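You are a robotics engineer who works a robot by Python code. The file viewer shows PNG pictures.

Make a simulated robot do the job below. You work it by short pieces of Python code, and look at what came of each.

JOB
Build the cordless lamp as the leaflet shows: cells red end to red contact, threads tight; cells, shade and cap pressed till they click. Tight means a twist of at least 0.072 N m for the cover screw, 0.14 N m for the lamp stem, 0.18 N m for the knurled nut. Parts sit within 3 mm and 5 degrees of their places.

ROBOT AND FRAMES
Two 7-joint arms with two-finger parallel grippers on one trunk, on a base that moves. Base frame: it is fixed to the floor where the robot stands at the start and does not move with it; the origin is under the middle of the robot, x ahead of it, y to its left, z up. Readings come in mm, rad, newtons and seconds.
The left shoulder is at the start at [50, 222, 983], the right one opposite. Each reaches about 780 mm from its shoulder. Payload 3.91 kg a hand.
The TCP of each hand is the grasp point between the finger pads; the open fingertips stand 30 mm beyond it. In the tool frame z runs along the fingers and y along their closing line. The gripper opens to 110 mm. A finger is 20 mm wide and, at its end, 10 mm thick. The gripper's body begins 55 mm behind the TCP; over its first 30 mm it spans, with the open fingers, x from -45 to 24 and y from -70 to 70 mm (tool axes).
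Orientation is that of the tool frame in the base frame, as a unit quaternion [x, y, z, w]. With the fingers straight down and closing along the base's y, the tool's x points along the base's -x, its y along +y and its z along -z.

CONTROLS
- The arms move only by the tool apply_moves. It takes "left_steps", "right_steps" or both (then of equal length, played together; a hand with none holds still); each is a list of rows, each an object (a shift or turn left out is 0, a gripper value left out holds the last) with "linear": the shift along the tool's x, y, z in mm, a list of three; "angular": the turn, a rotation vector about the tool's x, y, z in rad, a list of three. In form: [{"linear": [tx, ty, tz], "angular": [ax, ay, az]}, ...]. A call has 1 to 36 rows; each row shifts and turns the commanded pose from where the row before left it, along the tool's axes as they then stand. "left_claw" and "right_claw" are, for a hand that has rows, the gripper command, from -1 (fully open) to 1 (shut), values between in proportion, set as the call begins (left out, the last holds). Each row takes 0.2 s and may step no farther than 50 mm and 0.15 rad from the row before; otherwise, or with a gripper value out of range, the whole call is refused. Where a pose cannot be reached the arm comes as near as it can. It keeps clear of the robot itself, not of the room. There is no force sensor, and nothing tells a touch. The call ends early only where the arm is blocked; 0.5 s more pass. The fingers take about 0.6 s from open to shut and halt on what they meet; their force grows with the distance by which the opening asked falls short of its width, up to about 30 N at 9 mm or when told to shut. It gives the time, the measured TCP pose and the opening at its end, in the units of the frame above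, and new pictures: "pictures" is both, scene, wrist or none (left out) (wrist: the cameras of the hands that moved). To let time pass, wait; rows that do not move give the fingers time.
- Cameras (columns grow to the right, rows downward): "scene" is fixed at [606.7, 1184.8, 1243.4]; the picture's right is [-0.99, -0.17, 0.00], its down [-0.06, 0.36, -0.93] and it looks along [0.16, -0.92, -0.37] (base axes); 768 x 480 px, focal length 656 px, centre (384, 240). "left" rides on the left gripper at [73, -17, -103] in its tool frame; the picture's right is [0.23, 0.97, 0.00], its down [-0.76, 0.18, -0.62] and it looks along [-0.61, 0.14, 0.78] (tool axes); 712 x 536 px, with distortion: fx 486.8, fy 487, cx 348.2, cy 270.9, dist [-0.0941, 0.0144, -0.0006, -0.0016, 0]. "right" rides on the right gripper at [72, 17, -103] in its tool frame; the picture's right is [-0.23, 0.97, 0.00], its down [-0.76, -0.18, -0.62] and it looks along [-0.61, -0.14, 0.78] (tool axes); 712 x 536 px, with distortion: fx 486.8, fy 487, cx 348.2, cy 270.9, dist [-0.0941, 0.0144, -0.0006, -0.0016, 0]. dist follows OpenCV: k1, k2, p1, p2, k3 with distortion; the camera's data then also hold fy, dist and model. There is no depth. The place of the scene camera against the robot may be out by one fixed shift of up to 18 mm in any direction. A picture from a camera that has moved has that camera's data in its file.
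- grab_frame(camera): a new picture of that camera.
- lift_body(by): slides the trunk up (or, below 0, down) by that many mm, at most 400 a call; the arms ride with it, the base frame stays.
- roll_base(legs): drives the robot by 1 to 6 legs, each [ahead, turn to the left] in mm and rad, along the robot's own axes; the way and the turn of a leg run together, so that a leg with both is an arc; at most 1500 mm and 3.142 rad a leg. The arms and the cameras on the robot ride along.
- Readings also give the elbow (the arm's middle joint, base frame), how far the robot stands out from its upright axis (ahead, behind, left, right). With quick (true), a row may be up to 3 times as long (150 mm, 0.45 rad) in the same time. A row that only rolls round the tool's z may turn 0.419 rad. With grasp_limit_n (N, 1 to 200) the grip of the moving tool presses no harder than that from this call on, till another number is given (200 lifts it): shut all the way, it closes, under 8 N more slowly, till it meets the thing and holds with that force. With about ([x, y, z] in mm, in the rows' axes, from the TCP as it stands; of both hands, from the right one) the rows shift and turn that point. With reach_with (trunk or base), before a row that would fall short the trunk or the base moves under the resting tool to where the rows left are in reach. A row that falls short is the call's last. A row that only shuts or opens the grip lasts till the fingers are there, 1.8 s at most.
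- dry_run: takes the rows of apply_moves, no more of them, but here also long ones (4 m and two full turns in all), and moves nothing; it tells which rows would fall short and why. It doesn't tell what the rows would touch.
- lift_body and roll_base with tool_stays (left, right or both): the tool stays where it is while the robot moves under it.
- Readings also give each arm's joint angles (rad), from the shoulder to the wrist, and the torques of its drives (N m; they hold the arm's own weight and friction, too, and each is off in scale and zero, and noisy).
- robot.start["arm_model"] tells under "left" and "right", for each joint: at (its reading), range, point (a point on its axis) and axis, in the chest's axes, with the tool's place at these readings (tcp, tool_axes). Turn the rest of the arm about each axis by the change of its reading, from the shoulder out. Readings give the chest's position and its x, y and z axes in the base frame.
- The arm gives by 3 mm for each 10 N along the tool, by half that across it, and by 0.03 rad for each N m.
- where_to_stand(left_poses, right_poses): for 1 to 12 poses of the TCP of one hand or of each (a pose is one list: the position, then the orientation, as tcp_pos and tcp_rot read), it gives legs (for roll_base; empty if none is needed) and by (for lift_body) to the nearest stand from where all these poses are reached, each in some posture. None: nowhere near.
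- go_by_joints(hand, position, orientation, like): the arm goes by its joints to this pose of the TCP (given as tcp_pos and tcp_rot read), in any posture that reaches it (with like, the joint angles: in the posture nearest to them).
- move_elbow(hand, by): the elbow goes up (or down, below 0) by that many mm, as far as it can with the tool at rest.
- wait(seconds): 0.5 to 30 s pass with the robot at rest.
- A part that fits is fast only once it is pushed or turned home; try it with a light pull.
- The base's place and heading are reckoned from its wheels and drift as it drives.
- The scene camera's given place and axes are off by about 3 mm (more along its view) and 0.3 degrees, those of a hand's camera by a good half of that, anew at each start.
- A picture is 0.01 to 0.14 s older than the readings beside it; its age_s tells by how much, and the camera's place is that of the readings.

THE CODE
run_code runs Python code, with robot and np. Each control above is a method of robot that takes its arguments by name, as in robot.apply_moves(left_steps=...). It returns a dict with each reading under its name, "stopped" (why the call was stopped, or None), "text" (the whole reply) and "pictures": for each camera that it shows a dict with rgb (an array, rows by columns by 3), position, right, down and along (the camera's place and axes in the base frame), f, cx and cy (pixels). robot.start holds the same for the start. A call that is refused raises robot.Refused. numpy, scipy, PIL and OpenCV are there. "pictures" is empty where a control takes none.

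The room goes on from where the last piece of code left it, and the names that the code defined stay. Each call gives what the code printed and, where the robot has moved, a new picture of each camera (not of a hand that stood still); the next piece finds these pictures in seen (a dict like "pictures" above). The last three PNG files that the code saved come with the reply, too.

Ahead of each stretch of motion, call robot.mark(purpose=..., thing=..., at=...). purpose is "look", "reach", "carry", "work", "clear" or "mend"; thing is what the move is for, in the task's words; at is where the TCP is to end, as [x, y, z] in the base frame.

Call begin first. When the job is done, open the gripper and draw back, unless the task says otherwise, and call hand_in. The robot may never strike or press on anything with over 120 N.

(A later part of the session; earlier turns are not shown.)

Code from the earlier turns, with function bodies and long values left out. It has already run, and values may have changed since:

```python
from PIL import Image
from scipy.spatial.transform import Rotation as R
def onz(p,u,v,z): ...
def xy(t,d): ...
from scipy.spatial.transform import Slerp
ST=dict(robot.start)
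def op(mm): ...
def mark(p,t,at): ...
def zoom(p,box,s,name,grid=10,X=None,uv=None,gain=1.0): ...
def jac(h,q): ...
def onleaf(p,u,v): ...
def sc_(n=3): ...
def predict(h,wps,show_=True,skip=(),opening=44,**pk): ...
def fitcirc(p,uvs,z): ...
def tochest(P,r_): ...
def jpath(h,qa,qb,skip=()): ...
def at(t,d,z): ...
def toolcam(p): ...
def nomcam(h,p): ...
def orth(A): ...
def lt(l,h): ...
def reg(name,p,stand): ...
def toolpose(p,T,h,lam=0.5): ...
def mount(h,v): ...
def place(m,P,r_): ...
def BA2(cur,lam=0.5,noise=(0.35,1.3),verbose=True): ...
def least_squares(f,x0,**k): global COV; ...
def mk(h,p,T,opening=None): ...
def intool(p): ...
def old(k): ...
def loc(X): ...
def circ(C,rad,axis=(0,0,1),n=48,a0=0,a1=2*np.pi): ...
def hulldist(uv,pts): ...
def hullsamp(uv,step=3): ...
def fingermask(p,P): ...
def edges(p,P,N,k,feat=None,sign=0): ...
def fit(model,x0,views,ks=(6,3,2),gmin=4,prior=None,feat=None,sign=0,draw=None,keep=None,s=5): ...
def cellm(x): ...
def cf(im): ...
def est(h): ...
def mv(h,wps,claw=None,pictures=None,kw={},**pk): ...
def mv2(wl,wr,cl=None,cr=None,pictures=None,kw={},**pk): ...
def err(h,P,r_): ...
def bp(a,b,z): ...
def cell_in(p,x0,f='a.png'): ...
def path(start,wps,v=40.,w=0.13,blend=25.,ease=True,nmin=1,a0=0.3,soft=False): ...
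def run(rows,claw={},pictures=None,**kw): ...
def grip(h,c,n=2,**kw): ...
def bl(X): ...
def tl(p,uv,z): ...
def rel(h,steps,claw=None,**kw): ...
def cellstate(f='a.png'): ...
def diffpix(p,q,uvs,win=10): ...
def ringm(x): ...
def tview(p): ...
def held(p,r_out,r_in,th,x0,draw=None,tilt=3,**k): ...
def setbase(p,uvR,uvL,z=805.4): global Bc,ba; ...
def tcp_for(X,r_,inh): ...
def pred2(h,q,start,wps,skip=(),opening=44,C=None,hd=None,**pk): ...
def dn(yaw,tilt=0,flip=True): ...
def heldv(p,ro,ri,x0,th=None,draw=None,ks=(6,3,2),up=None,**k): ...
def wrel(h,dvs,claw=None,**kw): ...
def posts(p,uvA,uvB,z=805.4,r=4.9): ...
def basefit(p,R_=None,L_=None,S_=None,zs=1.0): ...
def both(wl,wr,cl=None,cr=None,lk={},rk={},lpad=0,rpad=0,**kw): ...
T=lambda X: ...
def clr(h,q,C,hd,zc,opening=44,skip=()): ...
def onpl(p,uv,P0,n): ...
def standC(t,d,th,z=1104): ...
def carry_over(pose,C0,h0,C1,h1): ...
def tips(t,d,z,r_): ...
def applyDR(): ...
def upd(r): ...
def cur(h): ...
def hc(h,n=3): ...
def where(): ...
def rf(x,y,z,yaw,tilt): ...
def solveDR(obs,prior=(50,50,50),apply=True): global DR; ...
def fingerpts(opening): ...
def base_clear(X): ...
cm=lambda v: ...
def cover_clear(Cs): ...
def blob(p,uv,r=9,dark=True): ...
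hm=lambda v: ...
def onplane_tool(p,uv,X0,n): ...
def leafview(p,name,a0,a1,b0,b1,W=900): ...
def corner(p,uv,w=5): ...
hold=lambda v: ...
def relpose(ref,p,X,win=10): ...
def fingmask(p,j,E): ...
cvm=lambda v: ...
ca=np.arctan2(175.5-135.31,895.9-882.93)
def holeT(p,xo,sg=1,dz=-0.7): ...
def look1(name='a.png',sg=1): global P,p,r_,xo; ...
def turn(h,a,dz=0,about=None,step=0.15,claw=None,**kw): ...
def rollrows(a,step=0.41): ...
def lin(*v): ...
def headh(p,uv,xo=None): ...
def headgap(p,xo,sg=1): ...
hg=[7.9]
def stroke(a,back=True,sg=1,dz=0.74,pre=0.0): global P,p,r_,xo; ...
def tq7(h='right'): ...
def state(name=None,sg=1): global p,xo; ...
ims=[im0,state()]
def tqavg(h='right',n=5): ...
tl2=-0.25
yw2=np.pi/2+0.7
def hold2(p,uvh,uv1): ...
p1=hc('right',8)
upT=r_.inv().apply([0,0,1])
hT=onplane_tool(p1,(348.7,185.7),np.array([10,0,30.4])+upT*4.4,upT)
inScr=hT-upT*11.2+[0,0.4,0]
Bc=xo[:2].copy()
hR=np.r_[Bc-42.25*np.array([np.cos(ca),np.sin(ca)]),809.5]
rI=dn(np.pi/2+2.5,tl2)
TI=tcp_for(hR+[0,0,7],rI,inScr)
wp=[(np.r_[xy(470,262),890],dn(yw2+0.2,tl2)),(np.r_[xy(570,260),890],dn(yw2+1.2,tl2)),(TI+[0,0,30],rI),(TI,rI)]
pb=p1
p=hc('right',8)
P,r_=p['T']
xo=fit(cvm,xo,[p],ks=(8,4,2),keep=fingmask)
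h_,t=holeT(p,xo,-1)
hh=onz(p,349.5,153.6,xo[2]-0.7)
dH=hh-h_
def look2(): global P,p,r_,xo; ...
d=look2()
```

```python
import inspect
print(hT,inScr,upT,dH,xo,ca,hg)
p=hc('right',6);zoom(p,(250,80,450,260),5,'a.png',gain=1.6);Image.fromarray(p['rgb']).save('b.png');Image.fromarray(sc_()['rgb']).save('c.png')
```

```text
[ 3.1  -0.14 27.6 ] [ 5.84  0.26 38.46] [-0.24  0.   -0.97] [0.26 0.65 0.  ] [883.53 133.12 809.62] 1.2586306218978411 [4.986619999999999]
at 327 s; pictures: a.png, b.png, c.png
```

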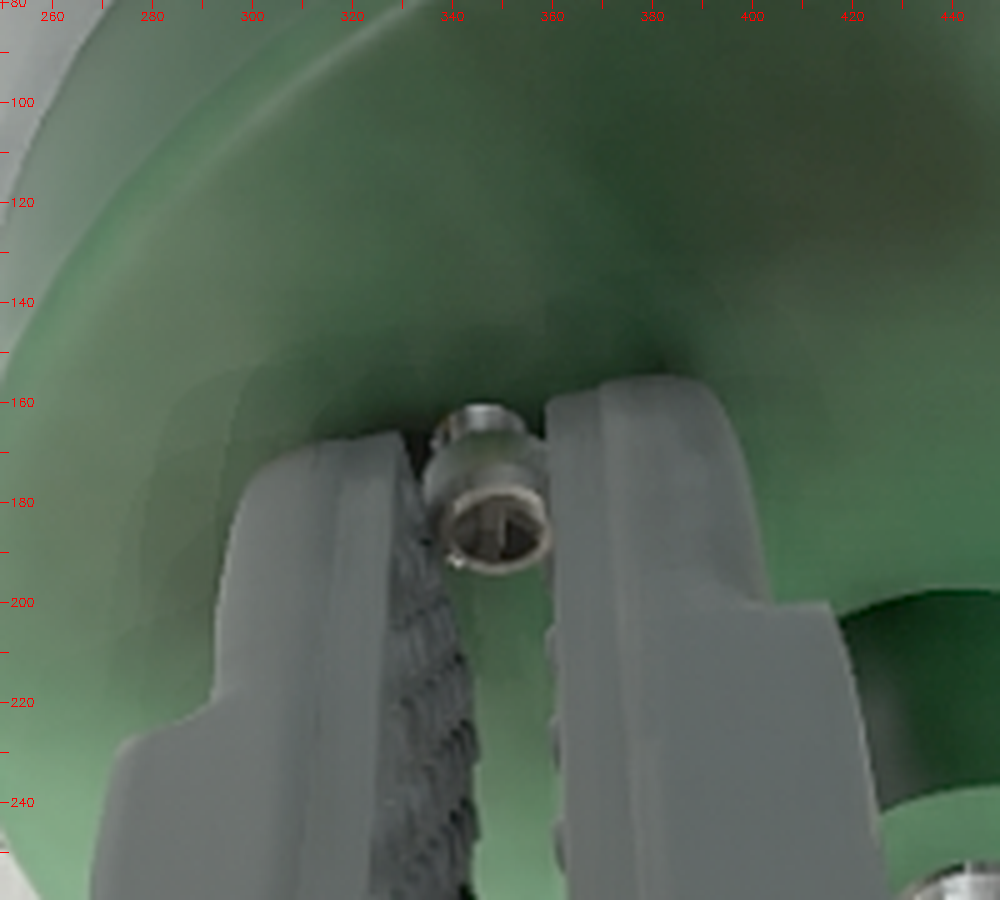

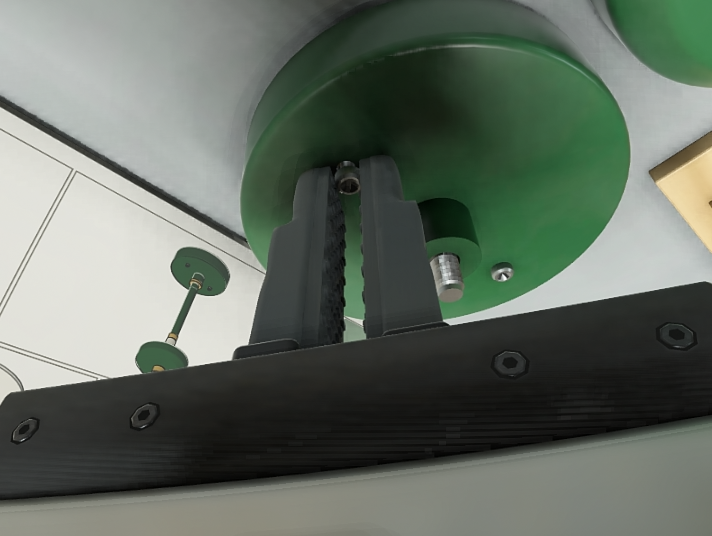

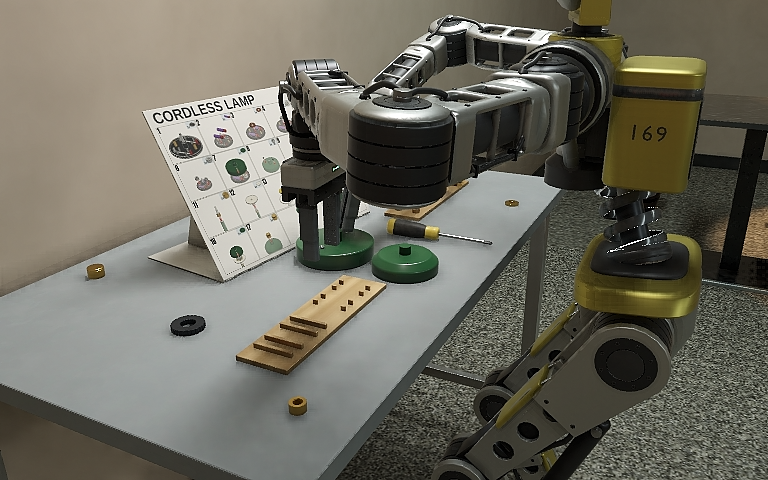

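```python
P,r_=cur('right');print(P,ST['right_joint angles'])
ax=r_.inv().apply([0,0,-1]);print(ax,upT)
c=P+r_.apply(inScr)
wps=[]
for a in np.linspace(0,1.5,7)[1:]:
    Rz=R.from_euler('z',-a);wps.append((c+Rz.apply(P-c)+[0,0,-1.5],Rz*r_))
predict('right',wps)
rows=[{'linear':list(map(float,ax*1.5))}]+[{'angular':list(map(float,ax*0.14))}]*11
print(robot.dry_run(right_steps=rows,about=list(map(float,inScr)))['text'])
```

```text
[867.81  91.55 845.79] [1.676, 0.258, -1.922, 1.742, -1.67, 1.035, -2.519]
[ 0.24 -0.    0.97] [-0.24  0.   -0.97]
q end [ 1.66  0.05 -1.91  1.6  -1.69  1.36 -0.96] min [ 1.66  0.05 -1.94  1.6  -1.77  1.04 -2.45] max [ 1.69  0.26 -1.91  1.76 -1.69  1.36 -0.96] err 0.0 swivel 1.26 {'leaf': 53, 'wall': 350, 'stem': 61, 'white': 230, 'shade': 50, 'cover': 3, 'nut': 267, 'base': 0, 'cap': 374, 'ring': 292, 'sleeve': 408, 'handle': 64, 'fin': 208}
every row is in reach
at 327 s; pictures: scene
```

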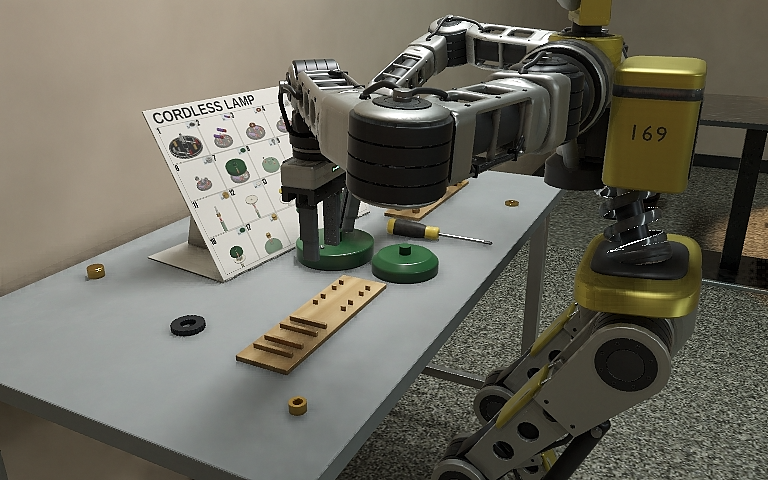

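```python
mark('work','cover screw',P+[0,0,-1.5])
w_=np.r_[0.5,np.ones(10),0.5];w_=w_/w_.sum()*1.5
rows=[{'linear':list(map(float,ax*0.8))},{'linear':list(map(float,ax*0.7))}]+[{'angular':list(map(float,ax*k))} for k in w_]
run({'right':rows},{'right':1},about=list(map(float,inScr)))
print(ST['right_opening'],ST['right_joint angles'],tq7());look2();zoom(p,(250,80,450,260),5,'b.png',gain=1.6);print(xo)
```

```text
7.4 [1.669, 0.049, -1.911, 1.6, -1.691, 1.363, -0.965] 0.08
fit [883.93 132.79 810.4 ] n 301 median 0.15
hole in tool [ 4.23 -0.7  36.82]
hole - tip [ 0.26 -0.86  1.98] open 7.4
[883.93 132.79 810.4 ]
at 330 s; pictures: scene, right, a.png, b.png
```

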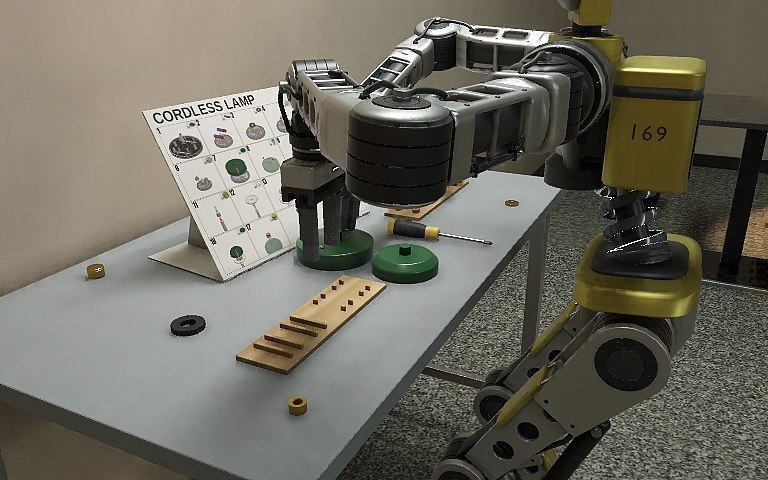

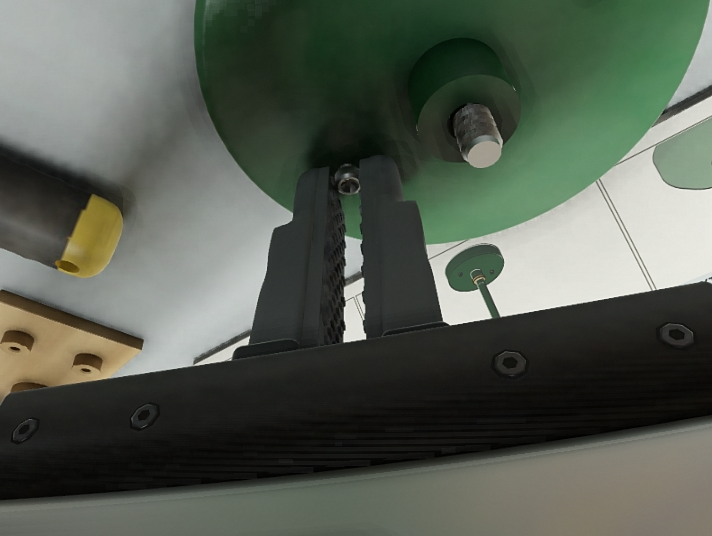

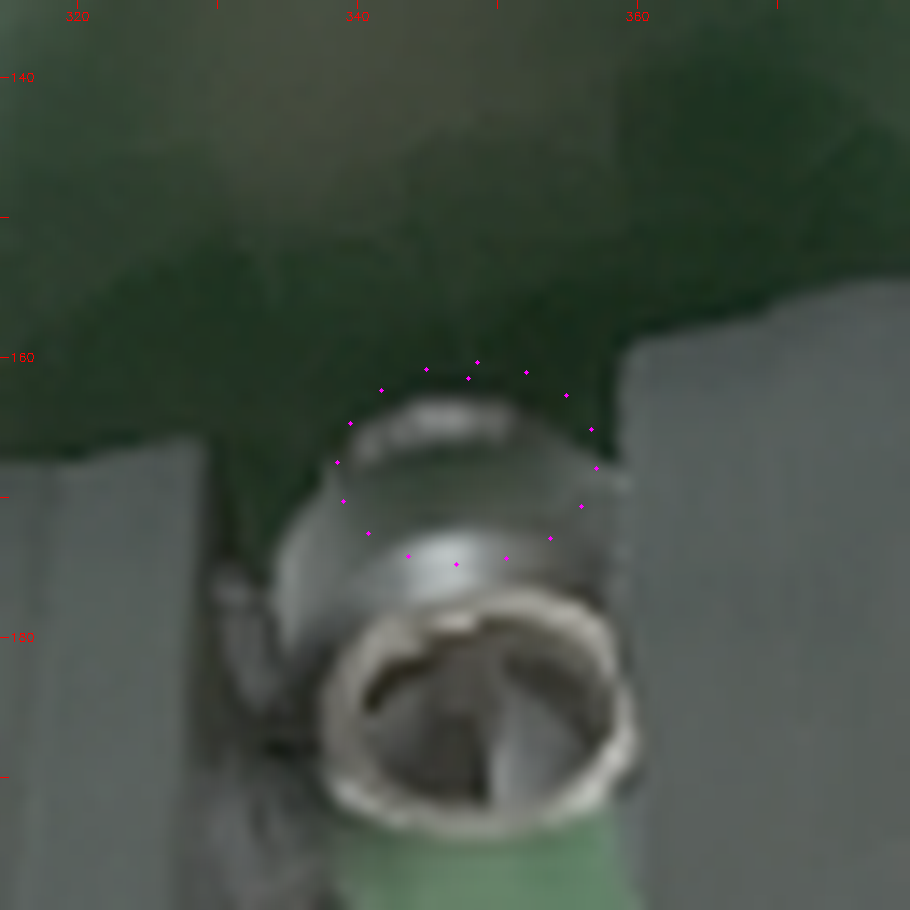

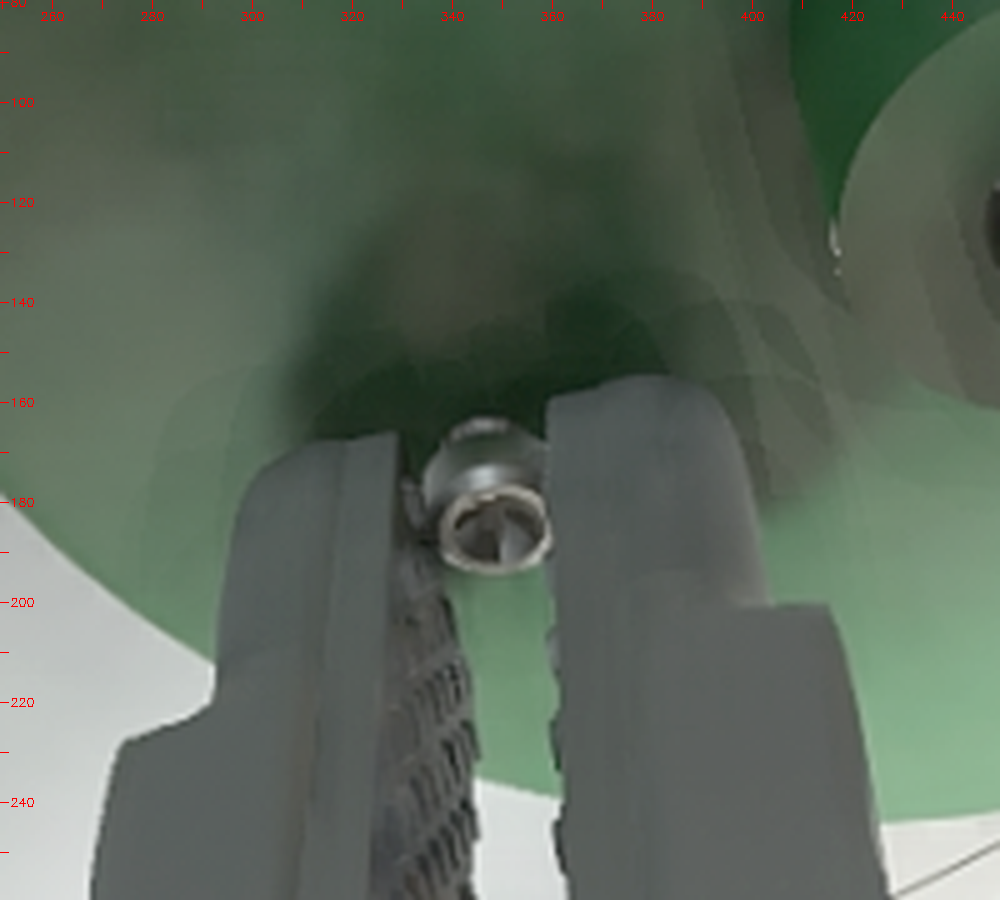

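```python
P,r_=cur('right');c=P+r_.apply(inScr);print(c,P+r_.apply(hT))
for yw in (2.6,2.7,2.8):
    rV=dn(np.pi/2+yw,0);G=np.r_[(c-rV.apply([0.3,0,0]))[:2],xo[2]-0.7+35]
    predict('right',[(G,rV)],opening=17)
print(G)
```

```text
[870.96  94.09 807.72] [870.63  93.78 818.92]
q end [ 1.62  0.13 -1.85  1.52 -1.51  1.3  -2.77] min [ 1.62  0.06 -1.91  1.52 -1.69  1.26 -2.77] max [ 1.67  0.14 -1.85  1.62 -1.51  1.35 -1.01] err 0.0 swivel 1.33 {'leaf': 62, 'wall': 337, 'stem': 50, 'white': 227, 'shade': 61, 'cover': 4, 'nut': 278, 'base': 6, 'cap': 374, 'ring': 293, 'sleeve': 413, 'handle': 78, 'fin': 200}
q end [ 1.62  0.13 -1.85  1.52 -1.51  1.3  -2.87] min [ 1.62  0.06 -1.91  1.52 -1.69  1.26 -2.87] max [ 1.67  0.14 -1.85  1.62 -1.51  1.35 -1.01] err 0.0 swivel 1.33 {'leaf': 62, 'wall': 336, 'stem': 50, 'white': 227, 'shade': 61, 'cover': 4, 'nut': 278, 'base': 6, 'cap': 374, 'ring': 293, 'sleeve': 413, 'handle': 78, 'fin': 200}
q end [ 1.62  0.13 -1.86  1.52 -1.5   1.3  -2.97] min [ 1.62  0.06 -1.91  1.52 -1.69  1.25 -2.97] max [ 1.67  0.14 -1.86  1.63 -1.5   1.35 -1.01] err 0.0 swivel 1.33 {'leaf': 62, 'wall': 336, 'stem': 50, 'white': 228, 'shade': 62, 'cover': 3, 'nut': 276, 'base': 6, 'cap': 374, 'ring': 293, 'sleeve': 413, 'handle': 78, 'fin': 199}
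[871.14  94.33 844.7 ]
at 330 s; pictures: none, as the robot has not moved
```

```python
rV=dn(np.pi/2+2.68,0);G=np.r_[(c-rV.apply([0.3,0,0]))[:2],xo[2]-0.7+35]
Hd=P+r_.apply(hT);h0=r_.inv().apply(Hd-P);h1=rV.inv().apply(Hd-G);sl_=Slerp([0,1],R.concatenate([r_,rV]))
wps=[(Hd-sl_(s).apply(h0+(h1-h0)*s),sl_(s)) for s in np.linspace(0,1,7)[1:]]
mark('work','cover screw',G)
grip('right',op(17),n=2,grasp_limit_n=200)
mv('right',wps,w=0.145,blend=0)
t=look1('a.png',-1);hg[0]=9.0;print(headgap(p,xo,-1),ST['right_joint angles'],ST['right_opening'],xo)
```

```text
opening 17.7
fit [883.8  132.7  810.17] n 347 median 0.28
hole in tool [ 1.35 -0.56 34.89]
fit [870.57  92.43] n 29 median 0.31
(array([349.08, 192.95]), np.float64(8.549999999999976)) [1.609, 0.129, -1.852, 1.508, -1.511, 1.299, -2.855] 17.7 [883.8  132.7  810.17]
at 334 s; pictures: scene, right, a.png
```

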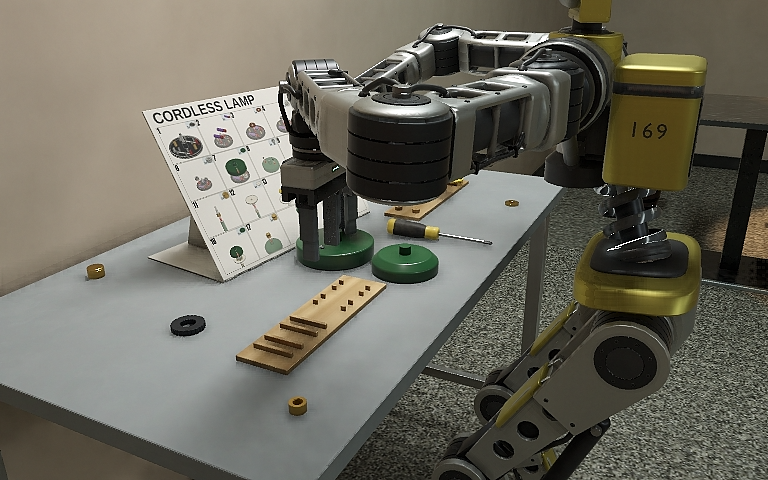

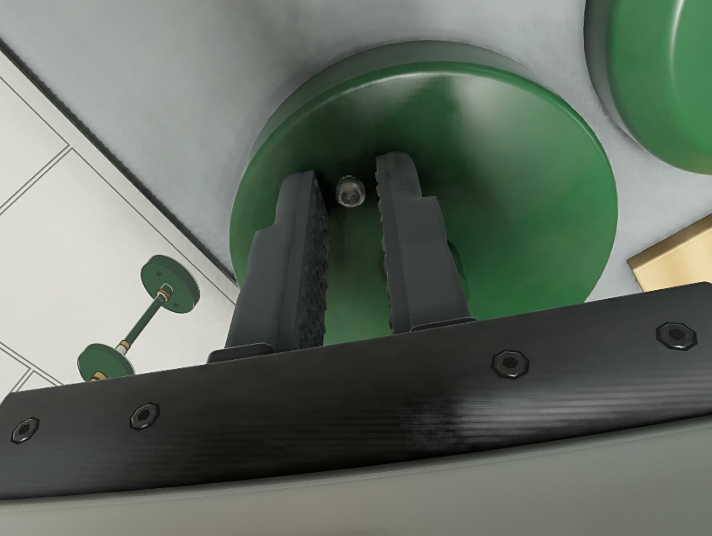

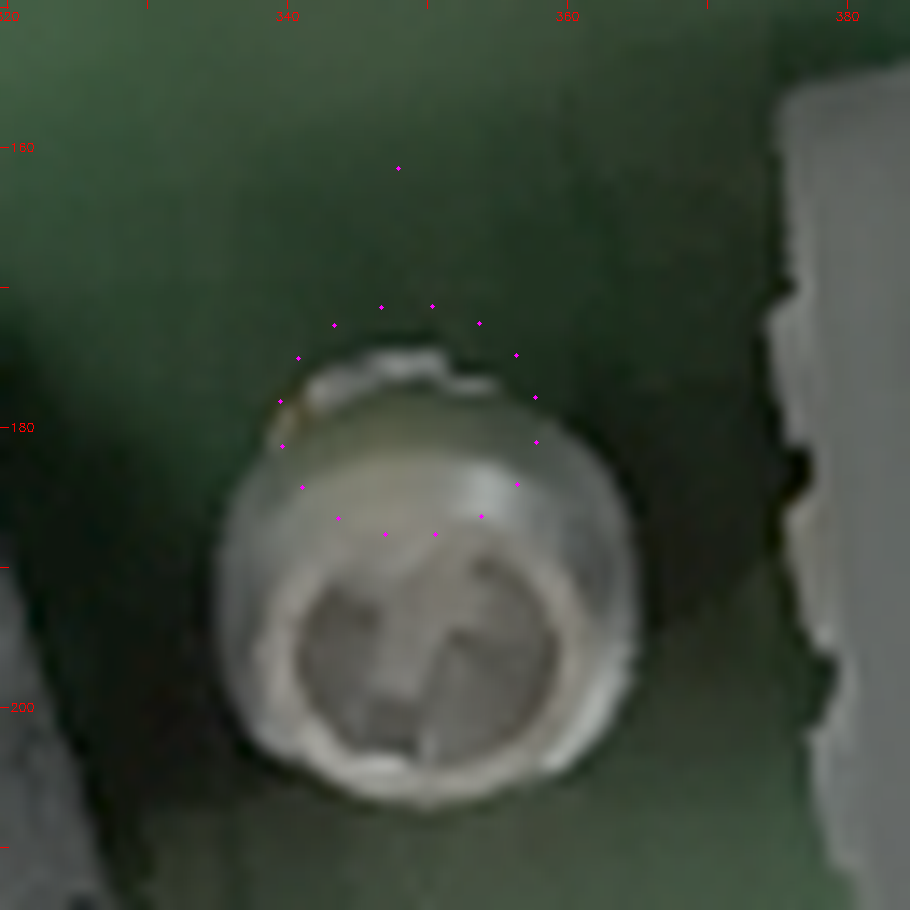

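```python
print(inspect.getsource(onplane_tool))
for z in (25,25.9,27): print(z, r_.inv().apply(onz(p,(350,196.5),(P+r_.apply([0,0,z]))[2])-P) if True else 0)
print(r_.apply([0,0,1]))
Image.fromarray(np.hstack(ims[-6:])).save('a.png')
```

```text
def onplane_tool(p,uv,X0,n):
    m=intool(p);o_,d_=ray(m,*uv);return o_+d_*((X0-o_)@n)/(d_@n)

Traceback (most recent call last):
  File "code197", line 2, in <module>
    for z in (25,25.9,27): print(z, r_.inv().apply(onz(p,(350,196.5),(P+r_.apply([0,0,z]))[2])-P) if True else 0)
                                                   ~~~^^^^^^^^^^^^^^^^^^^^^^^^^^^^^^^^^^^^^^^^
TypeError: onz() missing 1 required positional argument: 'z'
at 334 s; pictures: none, as the robot has not moved
```

```python
for z in (25,25.9,27): print(z, onplane_tool(p,(350,196.5),np.array([0,0,z]),np.array([0,0,1.])))
print(r_.apply([0,0,1]))
Image.fromarray(np.hstack([i for i in ims[-6:] if i.shape==ims[-1].shape])).save('a.png')
```

```text
25 [ 0.81 -0.26 25.  ]
25.9 [ 0.31 -0.38 25.9 ]
27 [-0.31 -0.52 27.  ]
[-0.  0. -1.]
at 334 s; pictures: a.png
```

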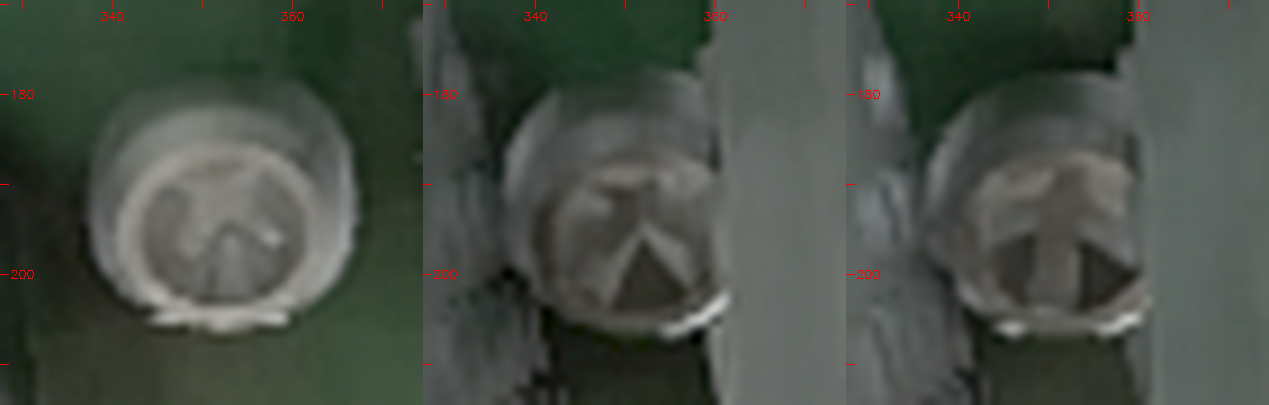

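```python
ims=[];mark('work','cover screw',P+[0,0,-1.5])
t=stroke(5.75,sg=-1);t=stroke(5.75,sg=-1)
Image.fromarray(np.hstack(ims)).save('a.png')
```

```text
opening 8.0
fit [884.23 133.08 810.56] n 346 median 0.27
 end q7 2.871 torque 0.02 cover moved [0.4 0.4 0.4] open 8.0
fit [884.37 133.28 809.95] n 348 median 0.27
hole in tool [ 1.16 -0.92 35.08]
fit [871.68  92.8 ] n 31 median 0.71
 gap (array([346.38, 193.27]), np.float64(8.449999999999978)) expected 8.27 q7 -2.869
opening 8.0
fit [883.42 132.56 809.86] n 349 median 0.27
 end q7 2.845 torque -0.02 cover moved [-0.9 -0.7 -0.1] open 8.1
fit [882.78 133.36 809.19] n 345 median 0.28
hole in tool [ 0.92 -0.44 33.89]
fit [869.38  93.13] n 31 median 0.31
 gap (array([350.09, 193.12]), np.float64(6.899999999999983)) expected 7.54 q7 -2.869
at 351 s; pictures: scene, a.png
```

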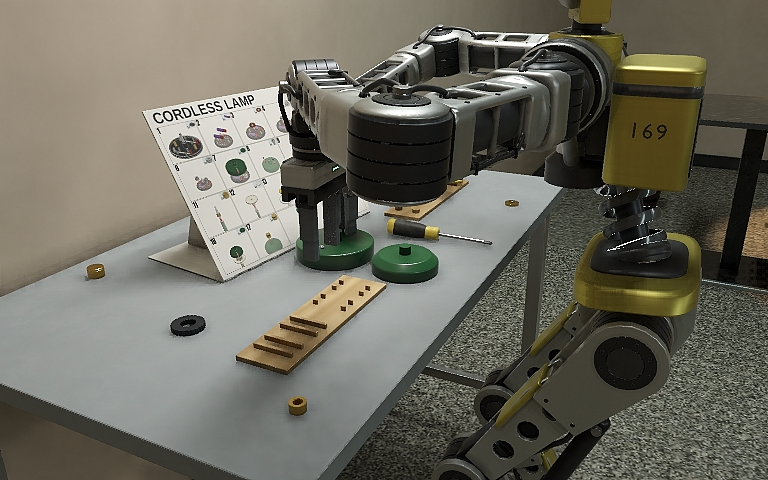

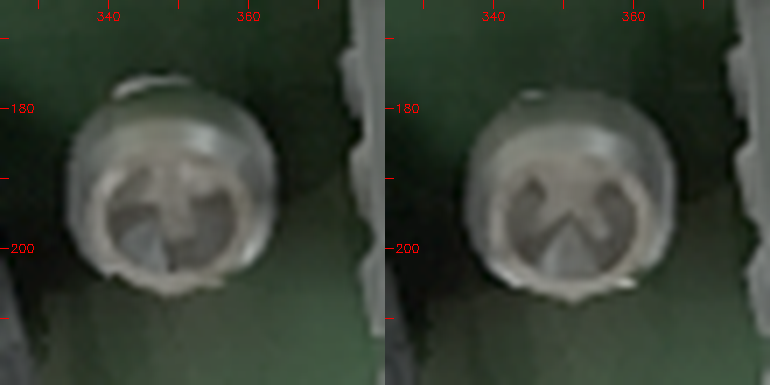

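```python
mark('work','cover screw',P+[0,0,-1.5])
t=stroke(5.75,sg=-1);t=stroke(5.75,sg=-1)
Image.fromarray(np.hstack(ims)).save('a.png')
```

```text
opening 7.9
fit [883.49 133.95 809.27] n 341 median 0.24
 end q7 2.852 torque -0.04 cover moved [0.7 0.6 0.1] open 7.9
fit [883.14 132.83 809.65] n 349 median 0.26
hole in tool [ 0.87 -1.07 33.38]
fit [869.76  92.7 ] n 34 median 0.37
 gap (array([348.35, 193.46]), np.float64(6.299999999999985)) expected 6.81 q7 -2.871
opening 7.9
fit [885.42 133.06 811.5 ] n 294 median 0.49
 end q7 2.85 torque -0.09 cover moved [2.3 0.2 1.9] open 7.9
fit [885.26 132.94 809.5 ] n 346 median 0.25
hole in tool [-0.46 -2.62 32.3 ]
fit [872.    93.61] n 27 median 0.49
 gap (array([346.36, 200.25]), np.float64(6.549999999999984)) expected 6.08 q7 -2.873
at 370 s; pictures: scene, a.png
```

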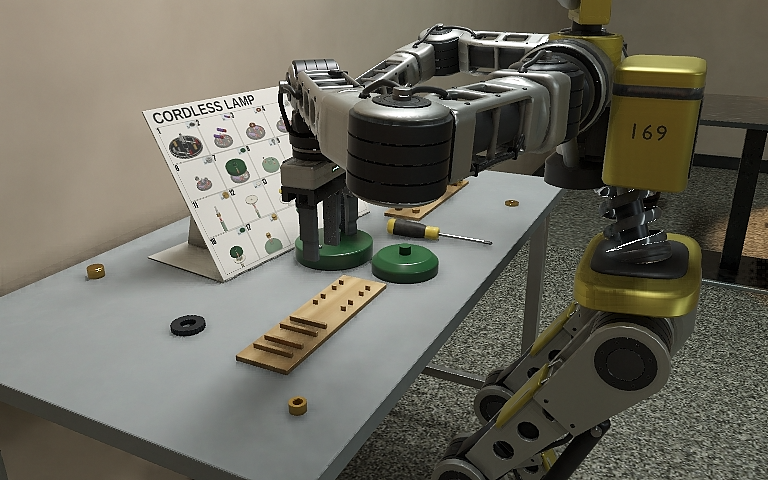

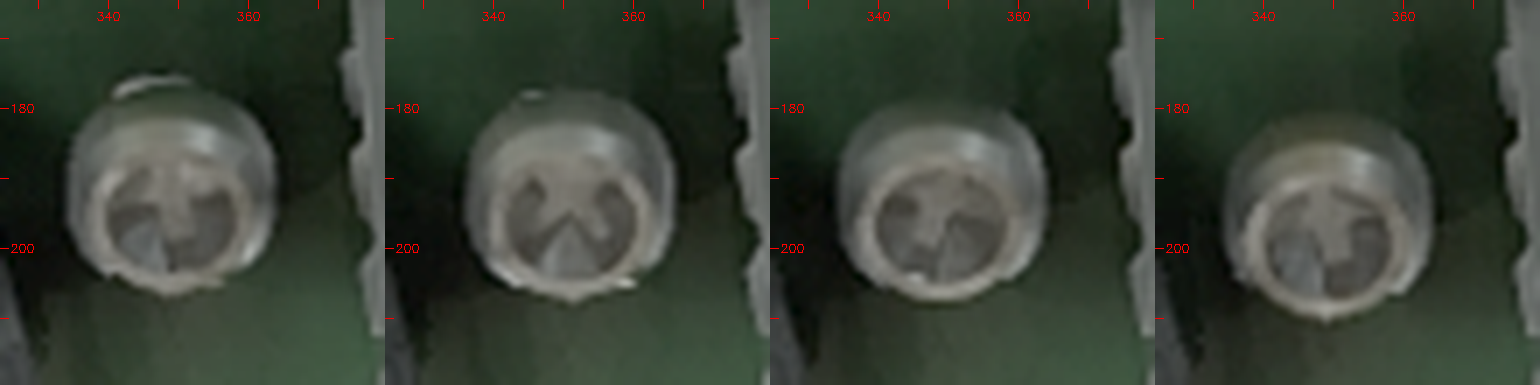

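```python
hh=onplane_tool(p,(348.5,200),np.array([0,0,26.2]),np.array([0,0,1.]));print(hh)
mark('work','cover screw',P)
run({'right':[lin(hh[0]-0.3,hh[1]+0.2,0)]},{'right':op(17)})
grip('right',1,n=2)
ims=[state(None,-1)]
run({'right':rollrows(2.9)},{'right':1})
ims.append(state(None,-1));Image.fromarray(np.hstack(ims)).save('a.png')
```

```text
[-0.96 -1.14 26.2 ]
opening 8.1
fit [885.58 132.92 808.64] n 361 median 0.25
 q7 -2.878 torque -0.04 cover [885.58 132.92 808.64] angle 70.7 tips over cover 2.1 open 8.1
fit [887.74 133.84 809.46] n 313 median 0.16
 q7 0.014 torque -0.01 cover [887.74 133.84 809.46] angle 69.1 tips over cover 1.7 open 8.1
at 374 s; pictures: scene, right, a.png
```

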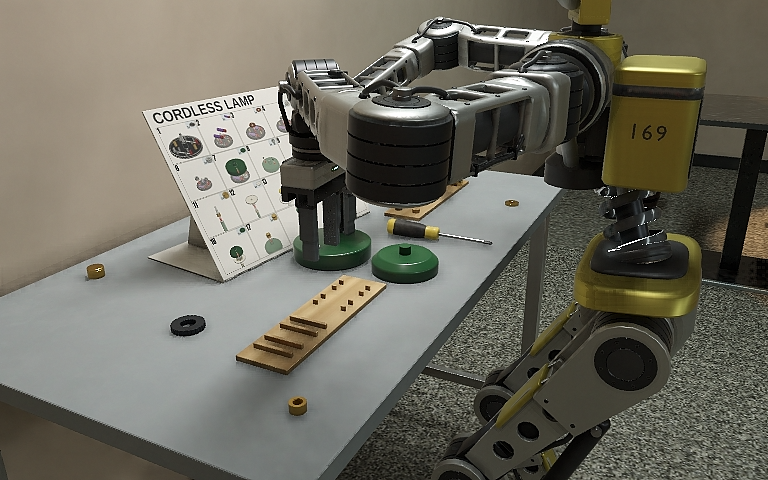

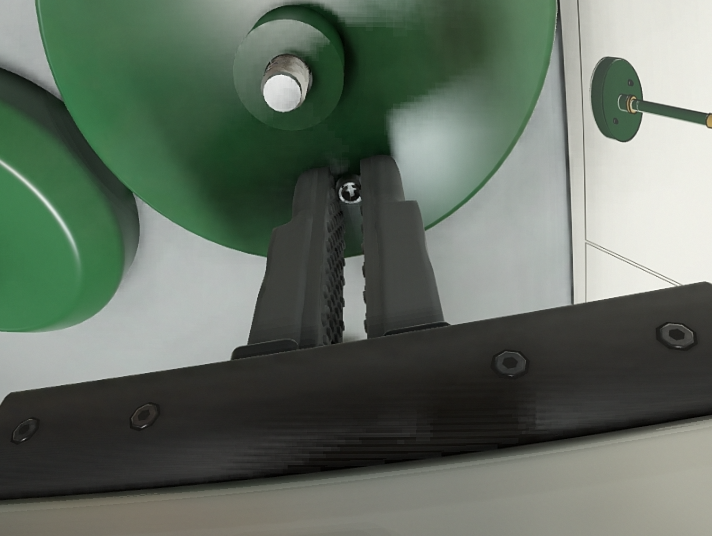

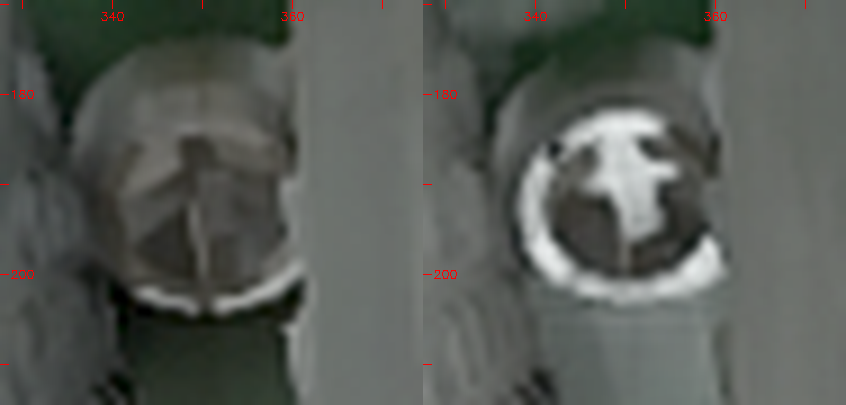

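```python
run({'right':[lin(0,0,0.3)]+rollrows(2.85)},{'right':1})
ims.append(state(None,-1));Image.fromarray(np.hstack(ims)).save('a.png')
```

```text
fit [891.05 129.45 810.06] n 365 median 0.21
 q7 2.852 torque 0.1 cover [891.05 129.45 810.06] angle 62.1 tips over cover 1.9 open 8.1
at 376 s; pictures: scene, right, a.png
```

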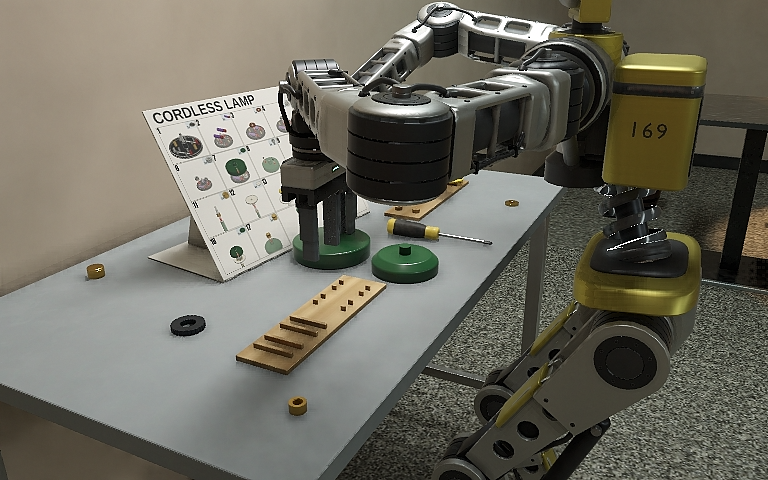

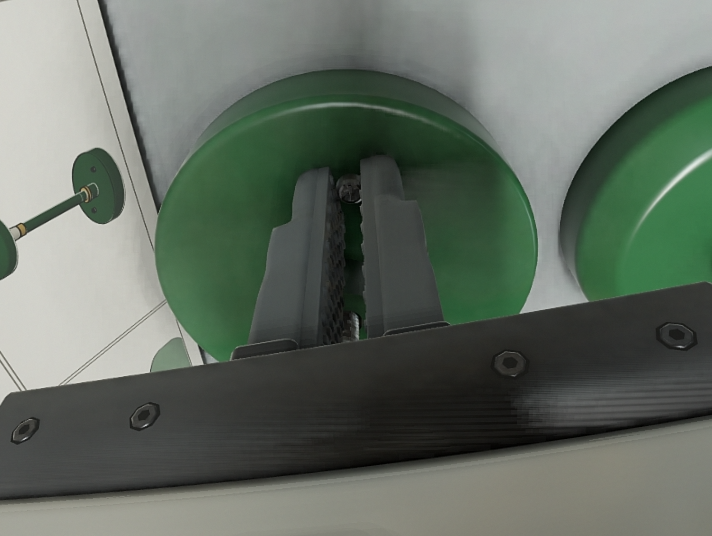

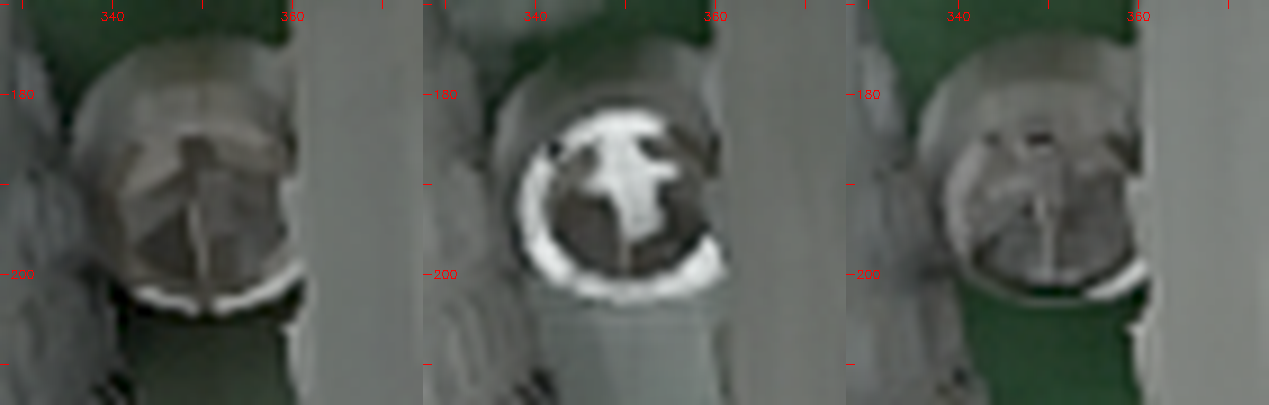

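```python
run({'right':[{'angular':[0,0,0.06]},{'angular':[0,0,0.06]}]},{'right':1})
ims.append(state(None,-1));Image.fromarray(np.hstack(ims)).save('a.png')
```

```text
fit [890.57 130.   810.16] n 361 median 0.25
 q7 2.972 torque 0.06 cover [890.57 130.   810.16] angle 62.1 tips over cover 1.9 open 8.1
at 377 s; pictures: scene, right, a.png
```

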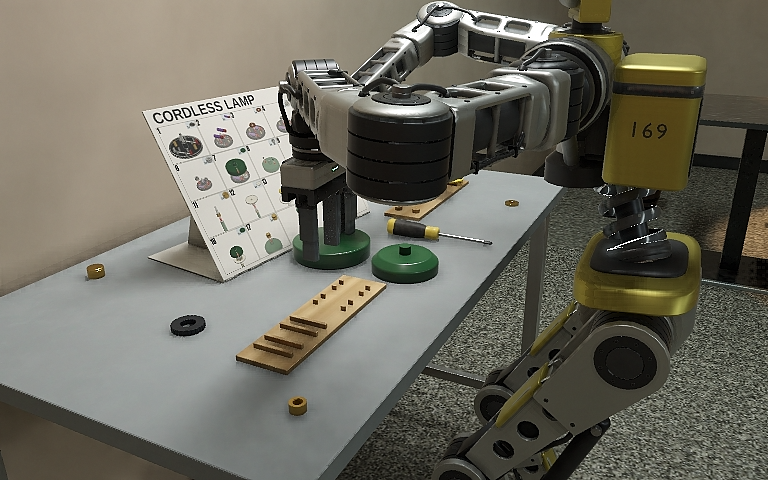

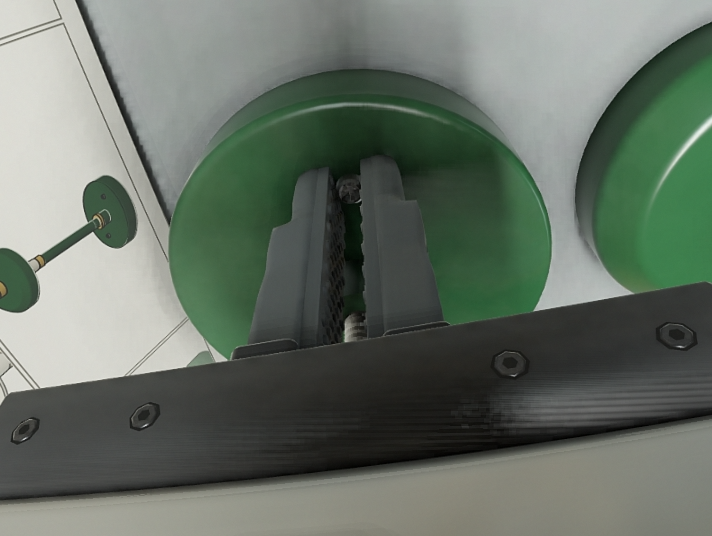

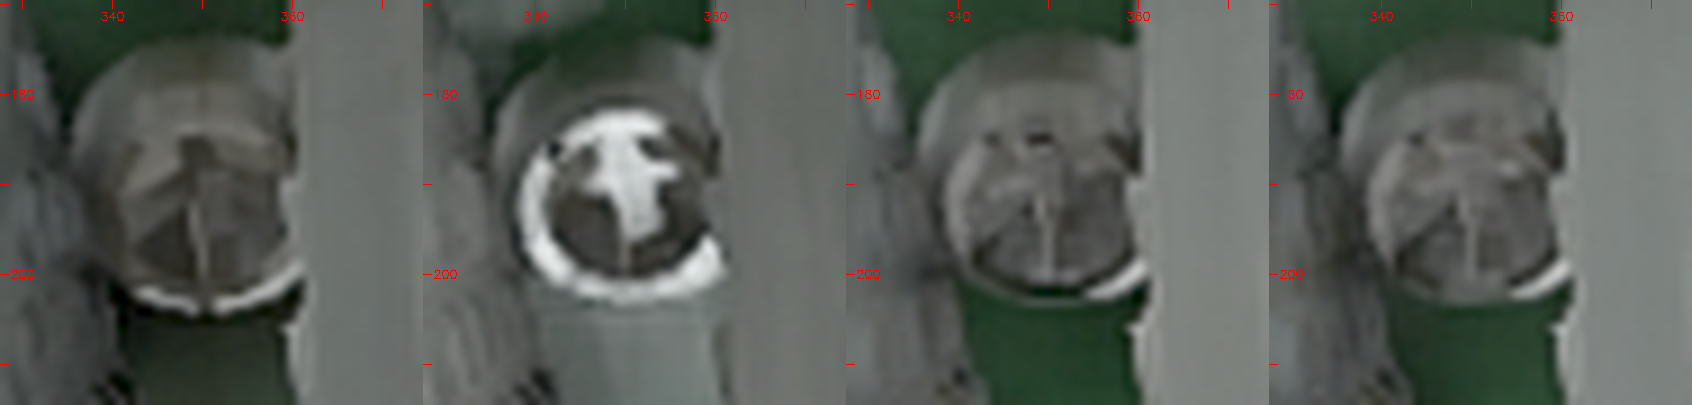

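```python
ca=np.radians(62.1);q7=ST['right_joint angles'][6]
grip('right',op(17),n=1)
run({'right':rollrows(-(q7+2.86)/0.993)},{'right':op(17)})
t=look1('a.png',-1);hg[0]=5.3;print(headgap(p,xo,-1),ST['right_joint angles'][6])
```

```text
opening 16.7
fit [890.99 129.66 809.38] n 351 median 0.24
hole in tool [ 2.1  -0.27 32.06]
fit [871.11  92.27] n 31 median 0.25
(array([349.07, 189.64]), np.float64(5.099999999999989)) -2.878
at 382 s; pictures: scene, right, a.png
```

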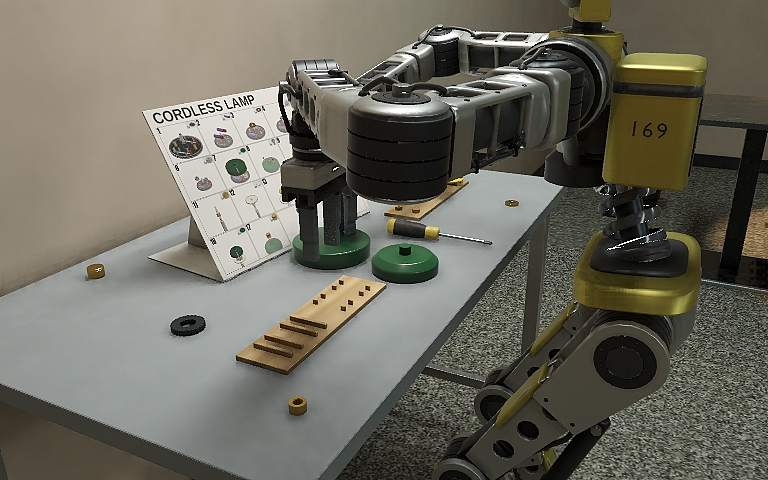

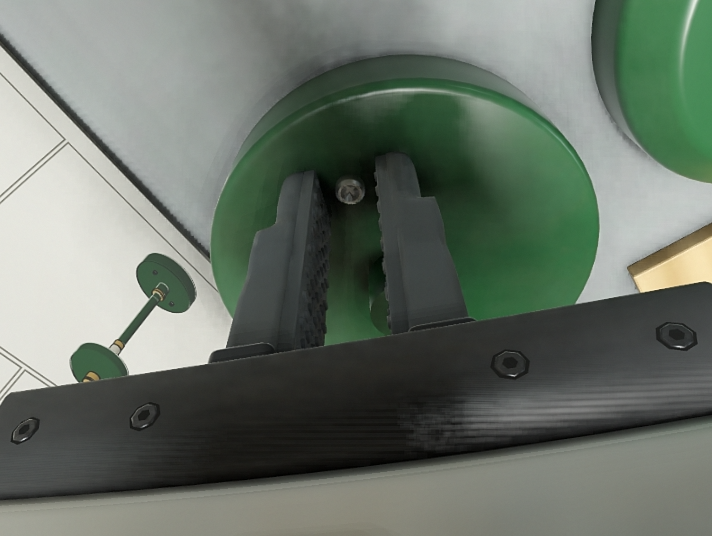

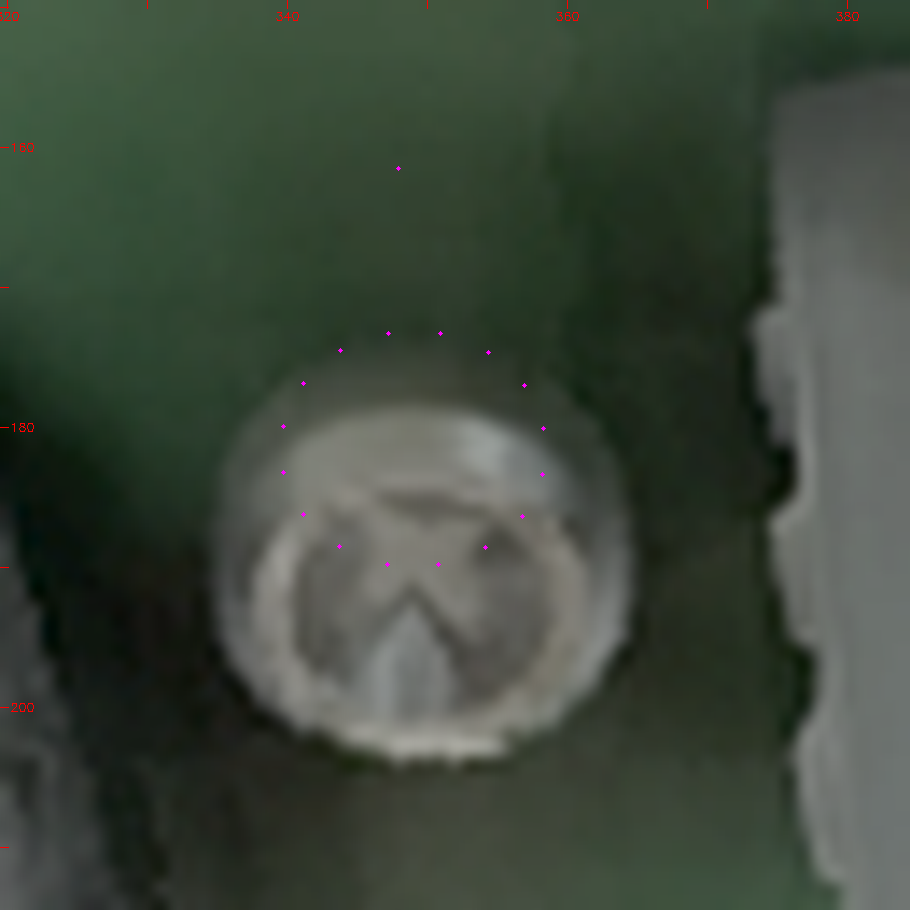

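```python
mark('work','cover screw',P)
grip('right',1,n=2)
ims=[state(None,-1)]
run({'right':rollrows(1.5)},{'right':1})
ims.append(state(None,-1));Image.fromarray(np.hstack(ims)).save('a.png')
```

```text
opening 8.0
fit [890.96 129.57 809.53] n 367 median 0.25
 q7 -2.878 torque 0.01 cover [890.96 129.57 809.53] angle 62.7 tips over cover 2.0 open 8.0
fit [891.75 131.91 810.16] n 257 median 0.18
 q7 -1.375 torque 0.12 cover [891.75 131.91 810.16] angle 60.2 tips over cover 1.5 open 8.0
at 384 s; pictures: scene, right, a.png
```

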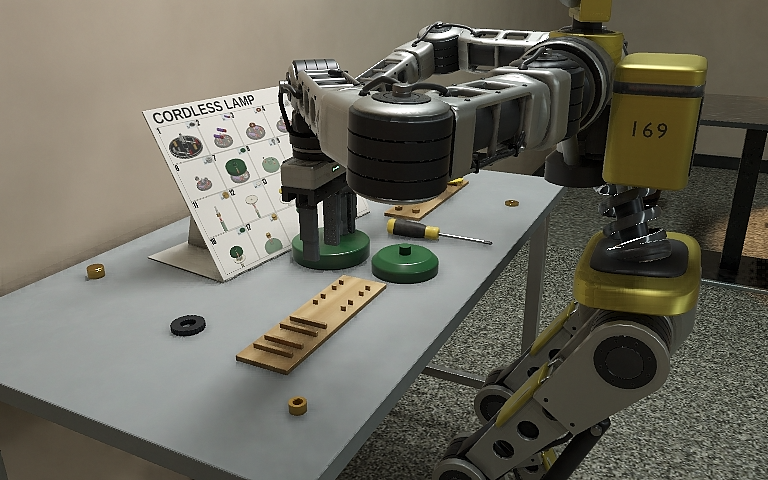

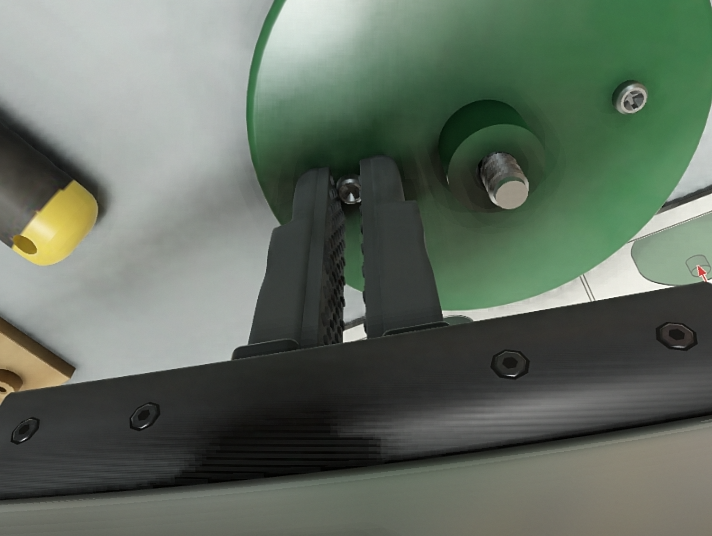

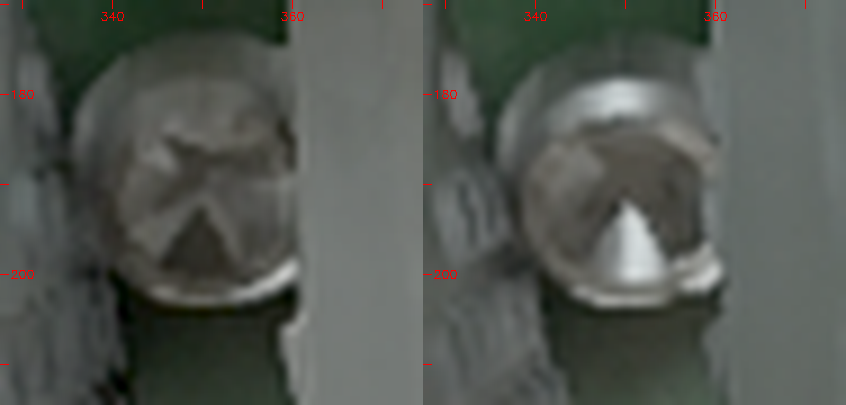

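```python
run({'right':rollrows(0.7)},{'right':1})
ims.append(state(None,-1));Image.fromarray(np.hstack(ims)).save('a.png')
```

```text
fit [892.8  132.17 809.47] n 310 median 0.12
 q7 -0.679 torque 0.05 cover [892.8  132.17 809.47] angle 61.6 tips over cover 1.9 open 7.9
at 385 s; pictures: scene, right, a.png
```

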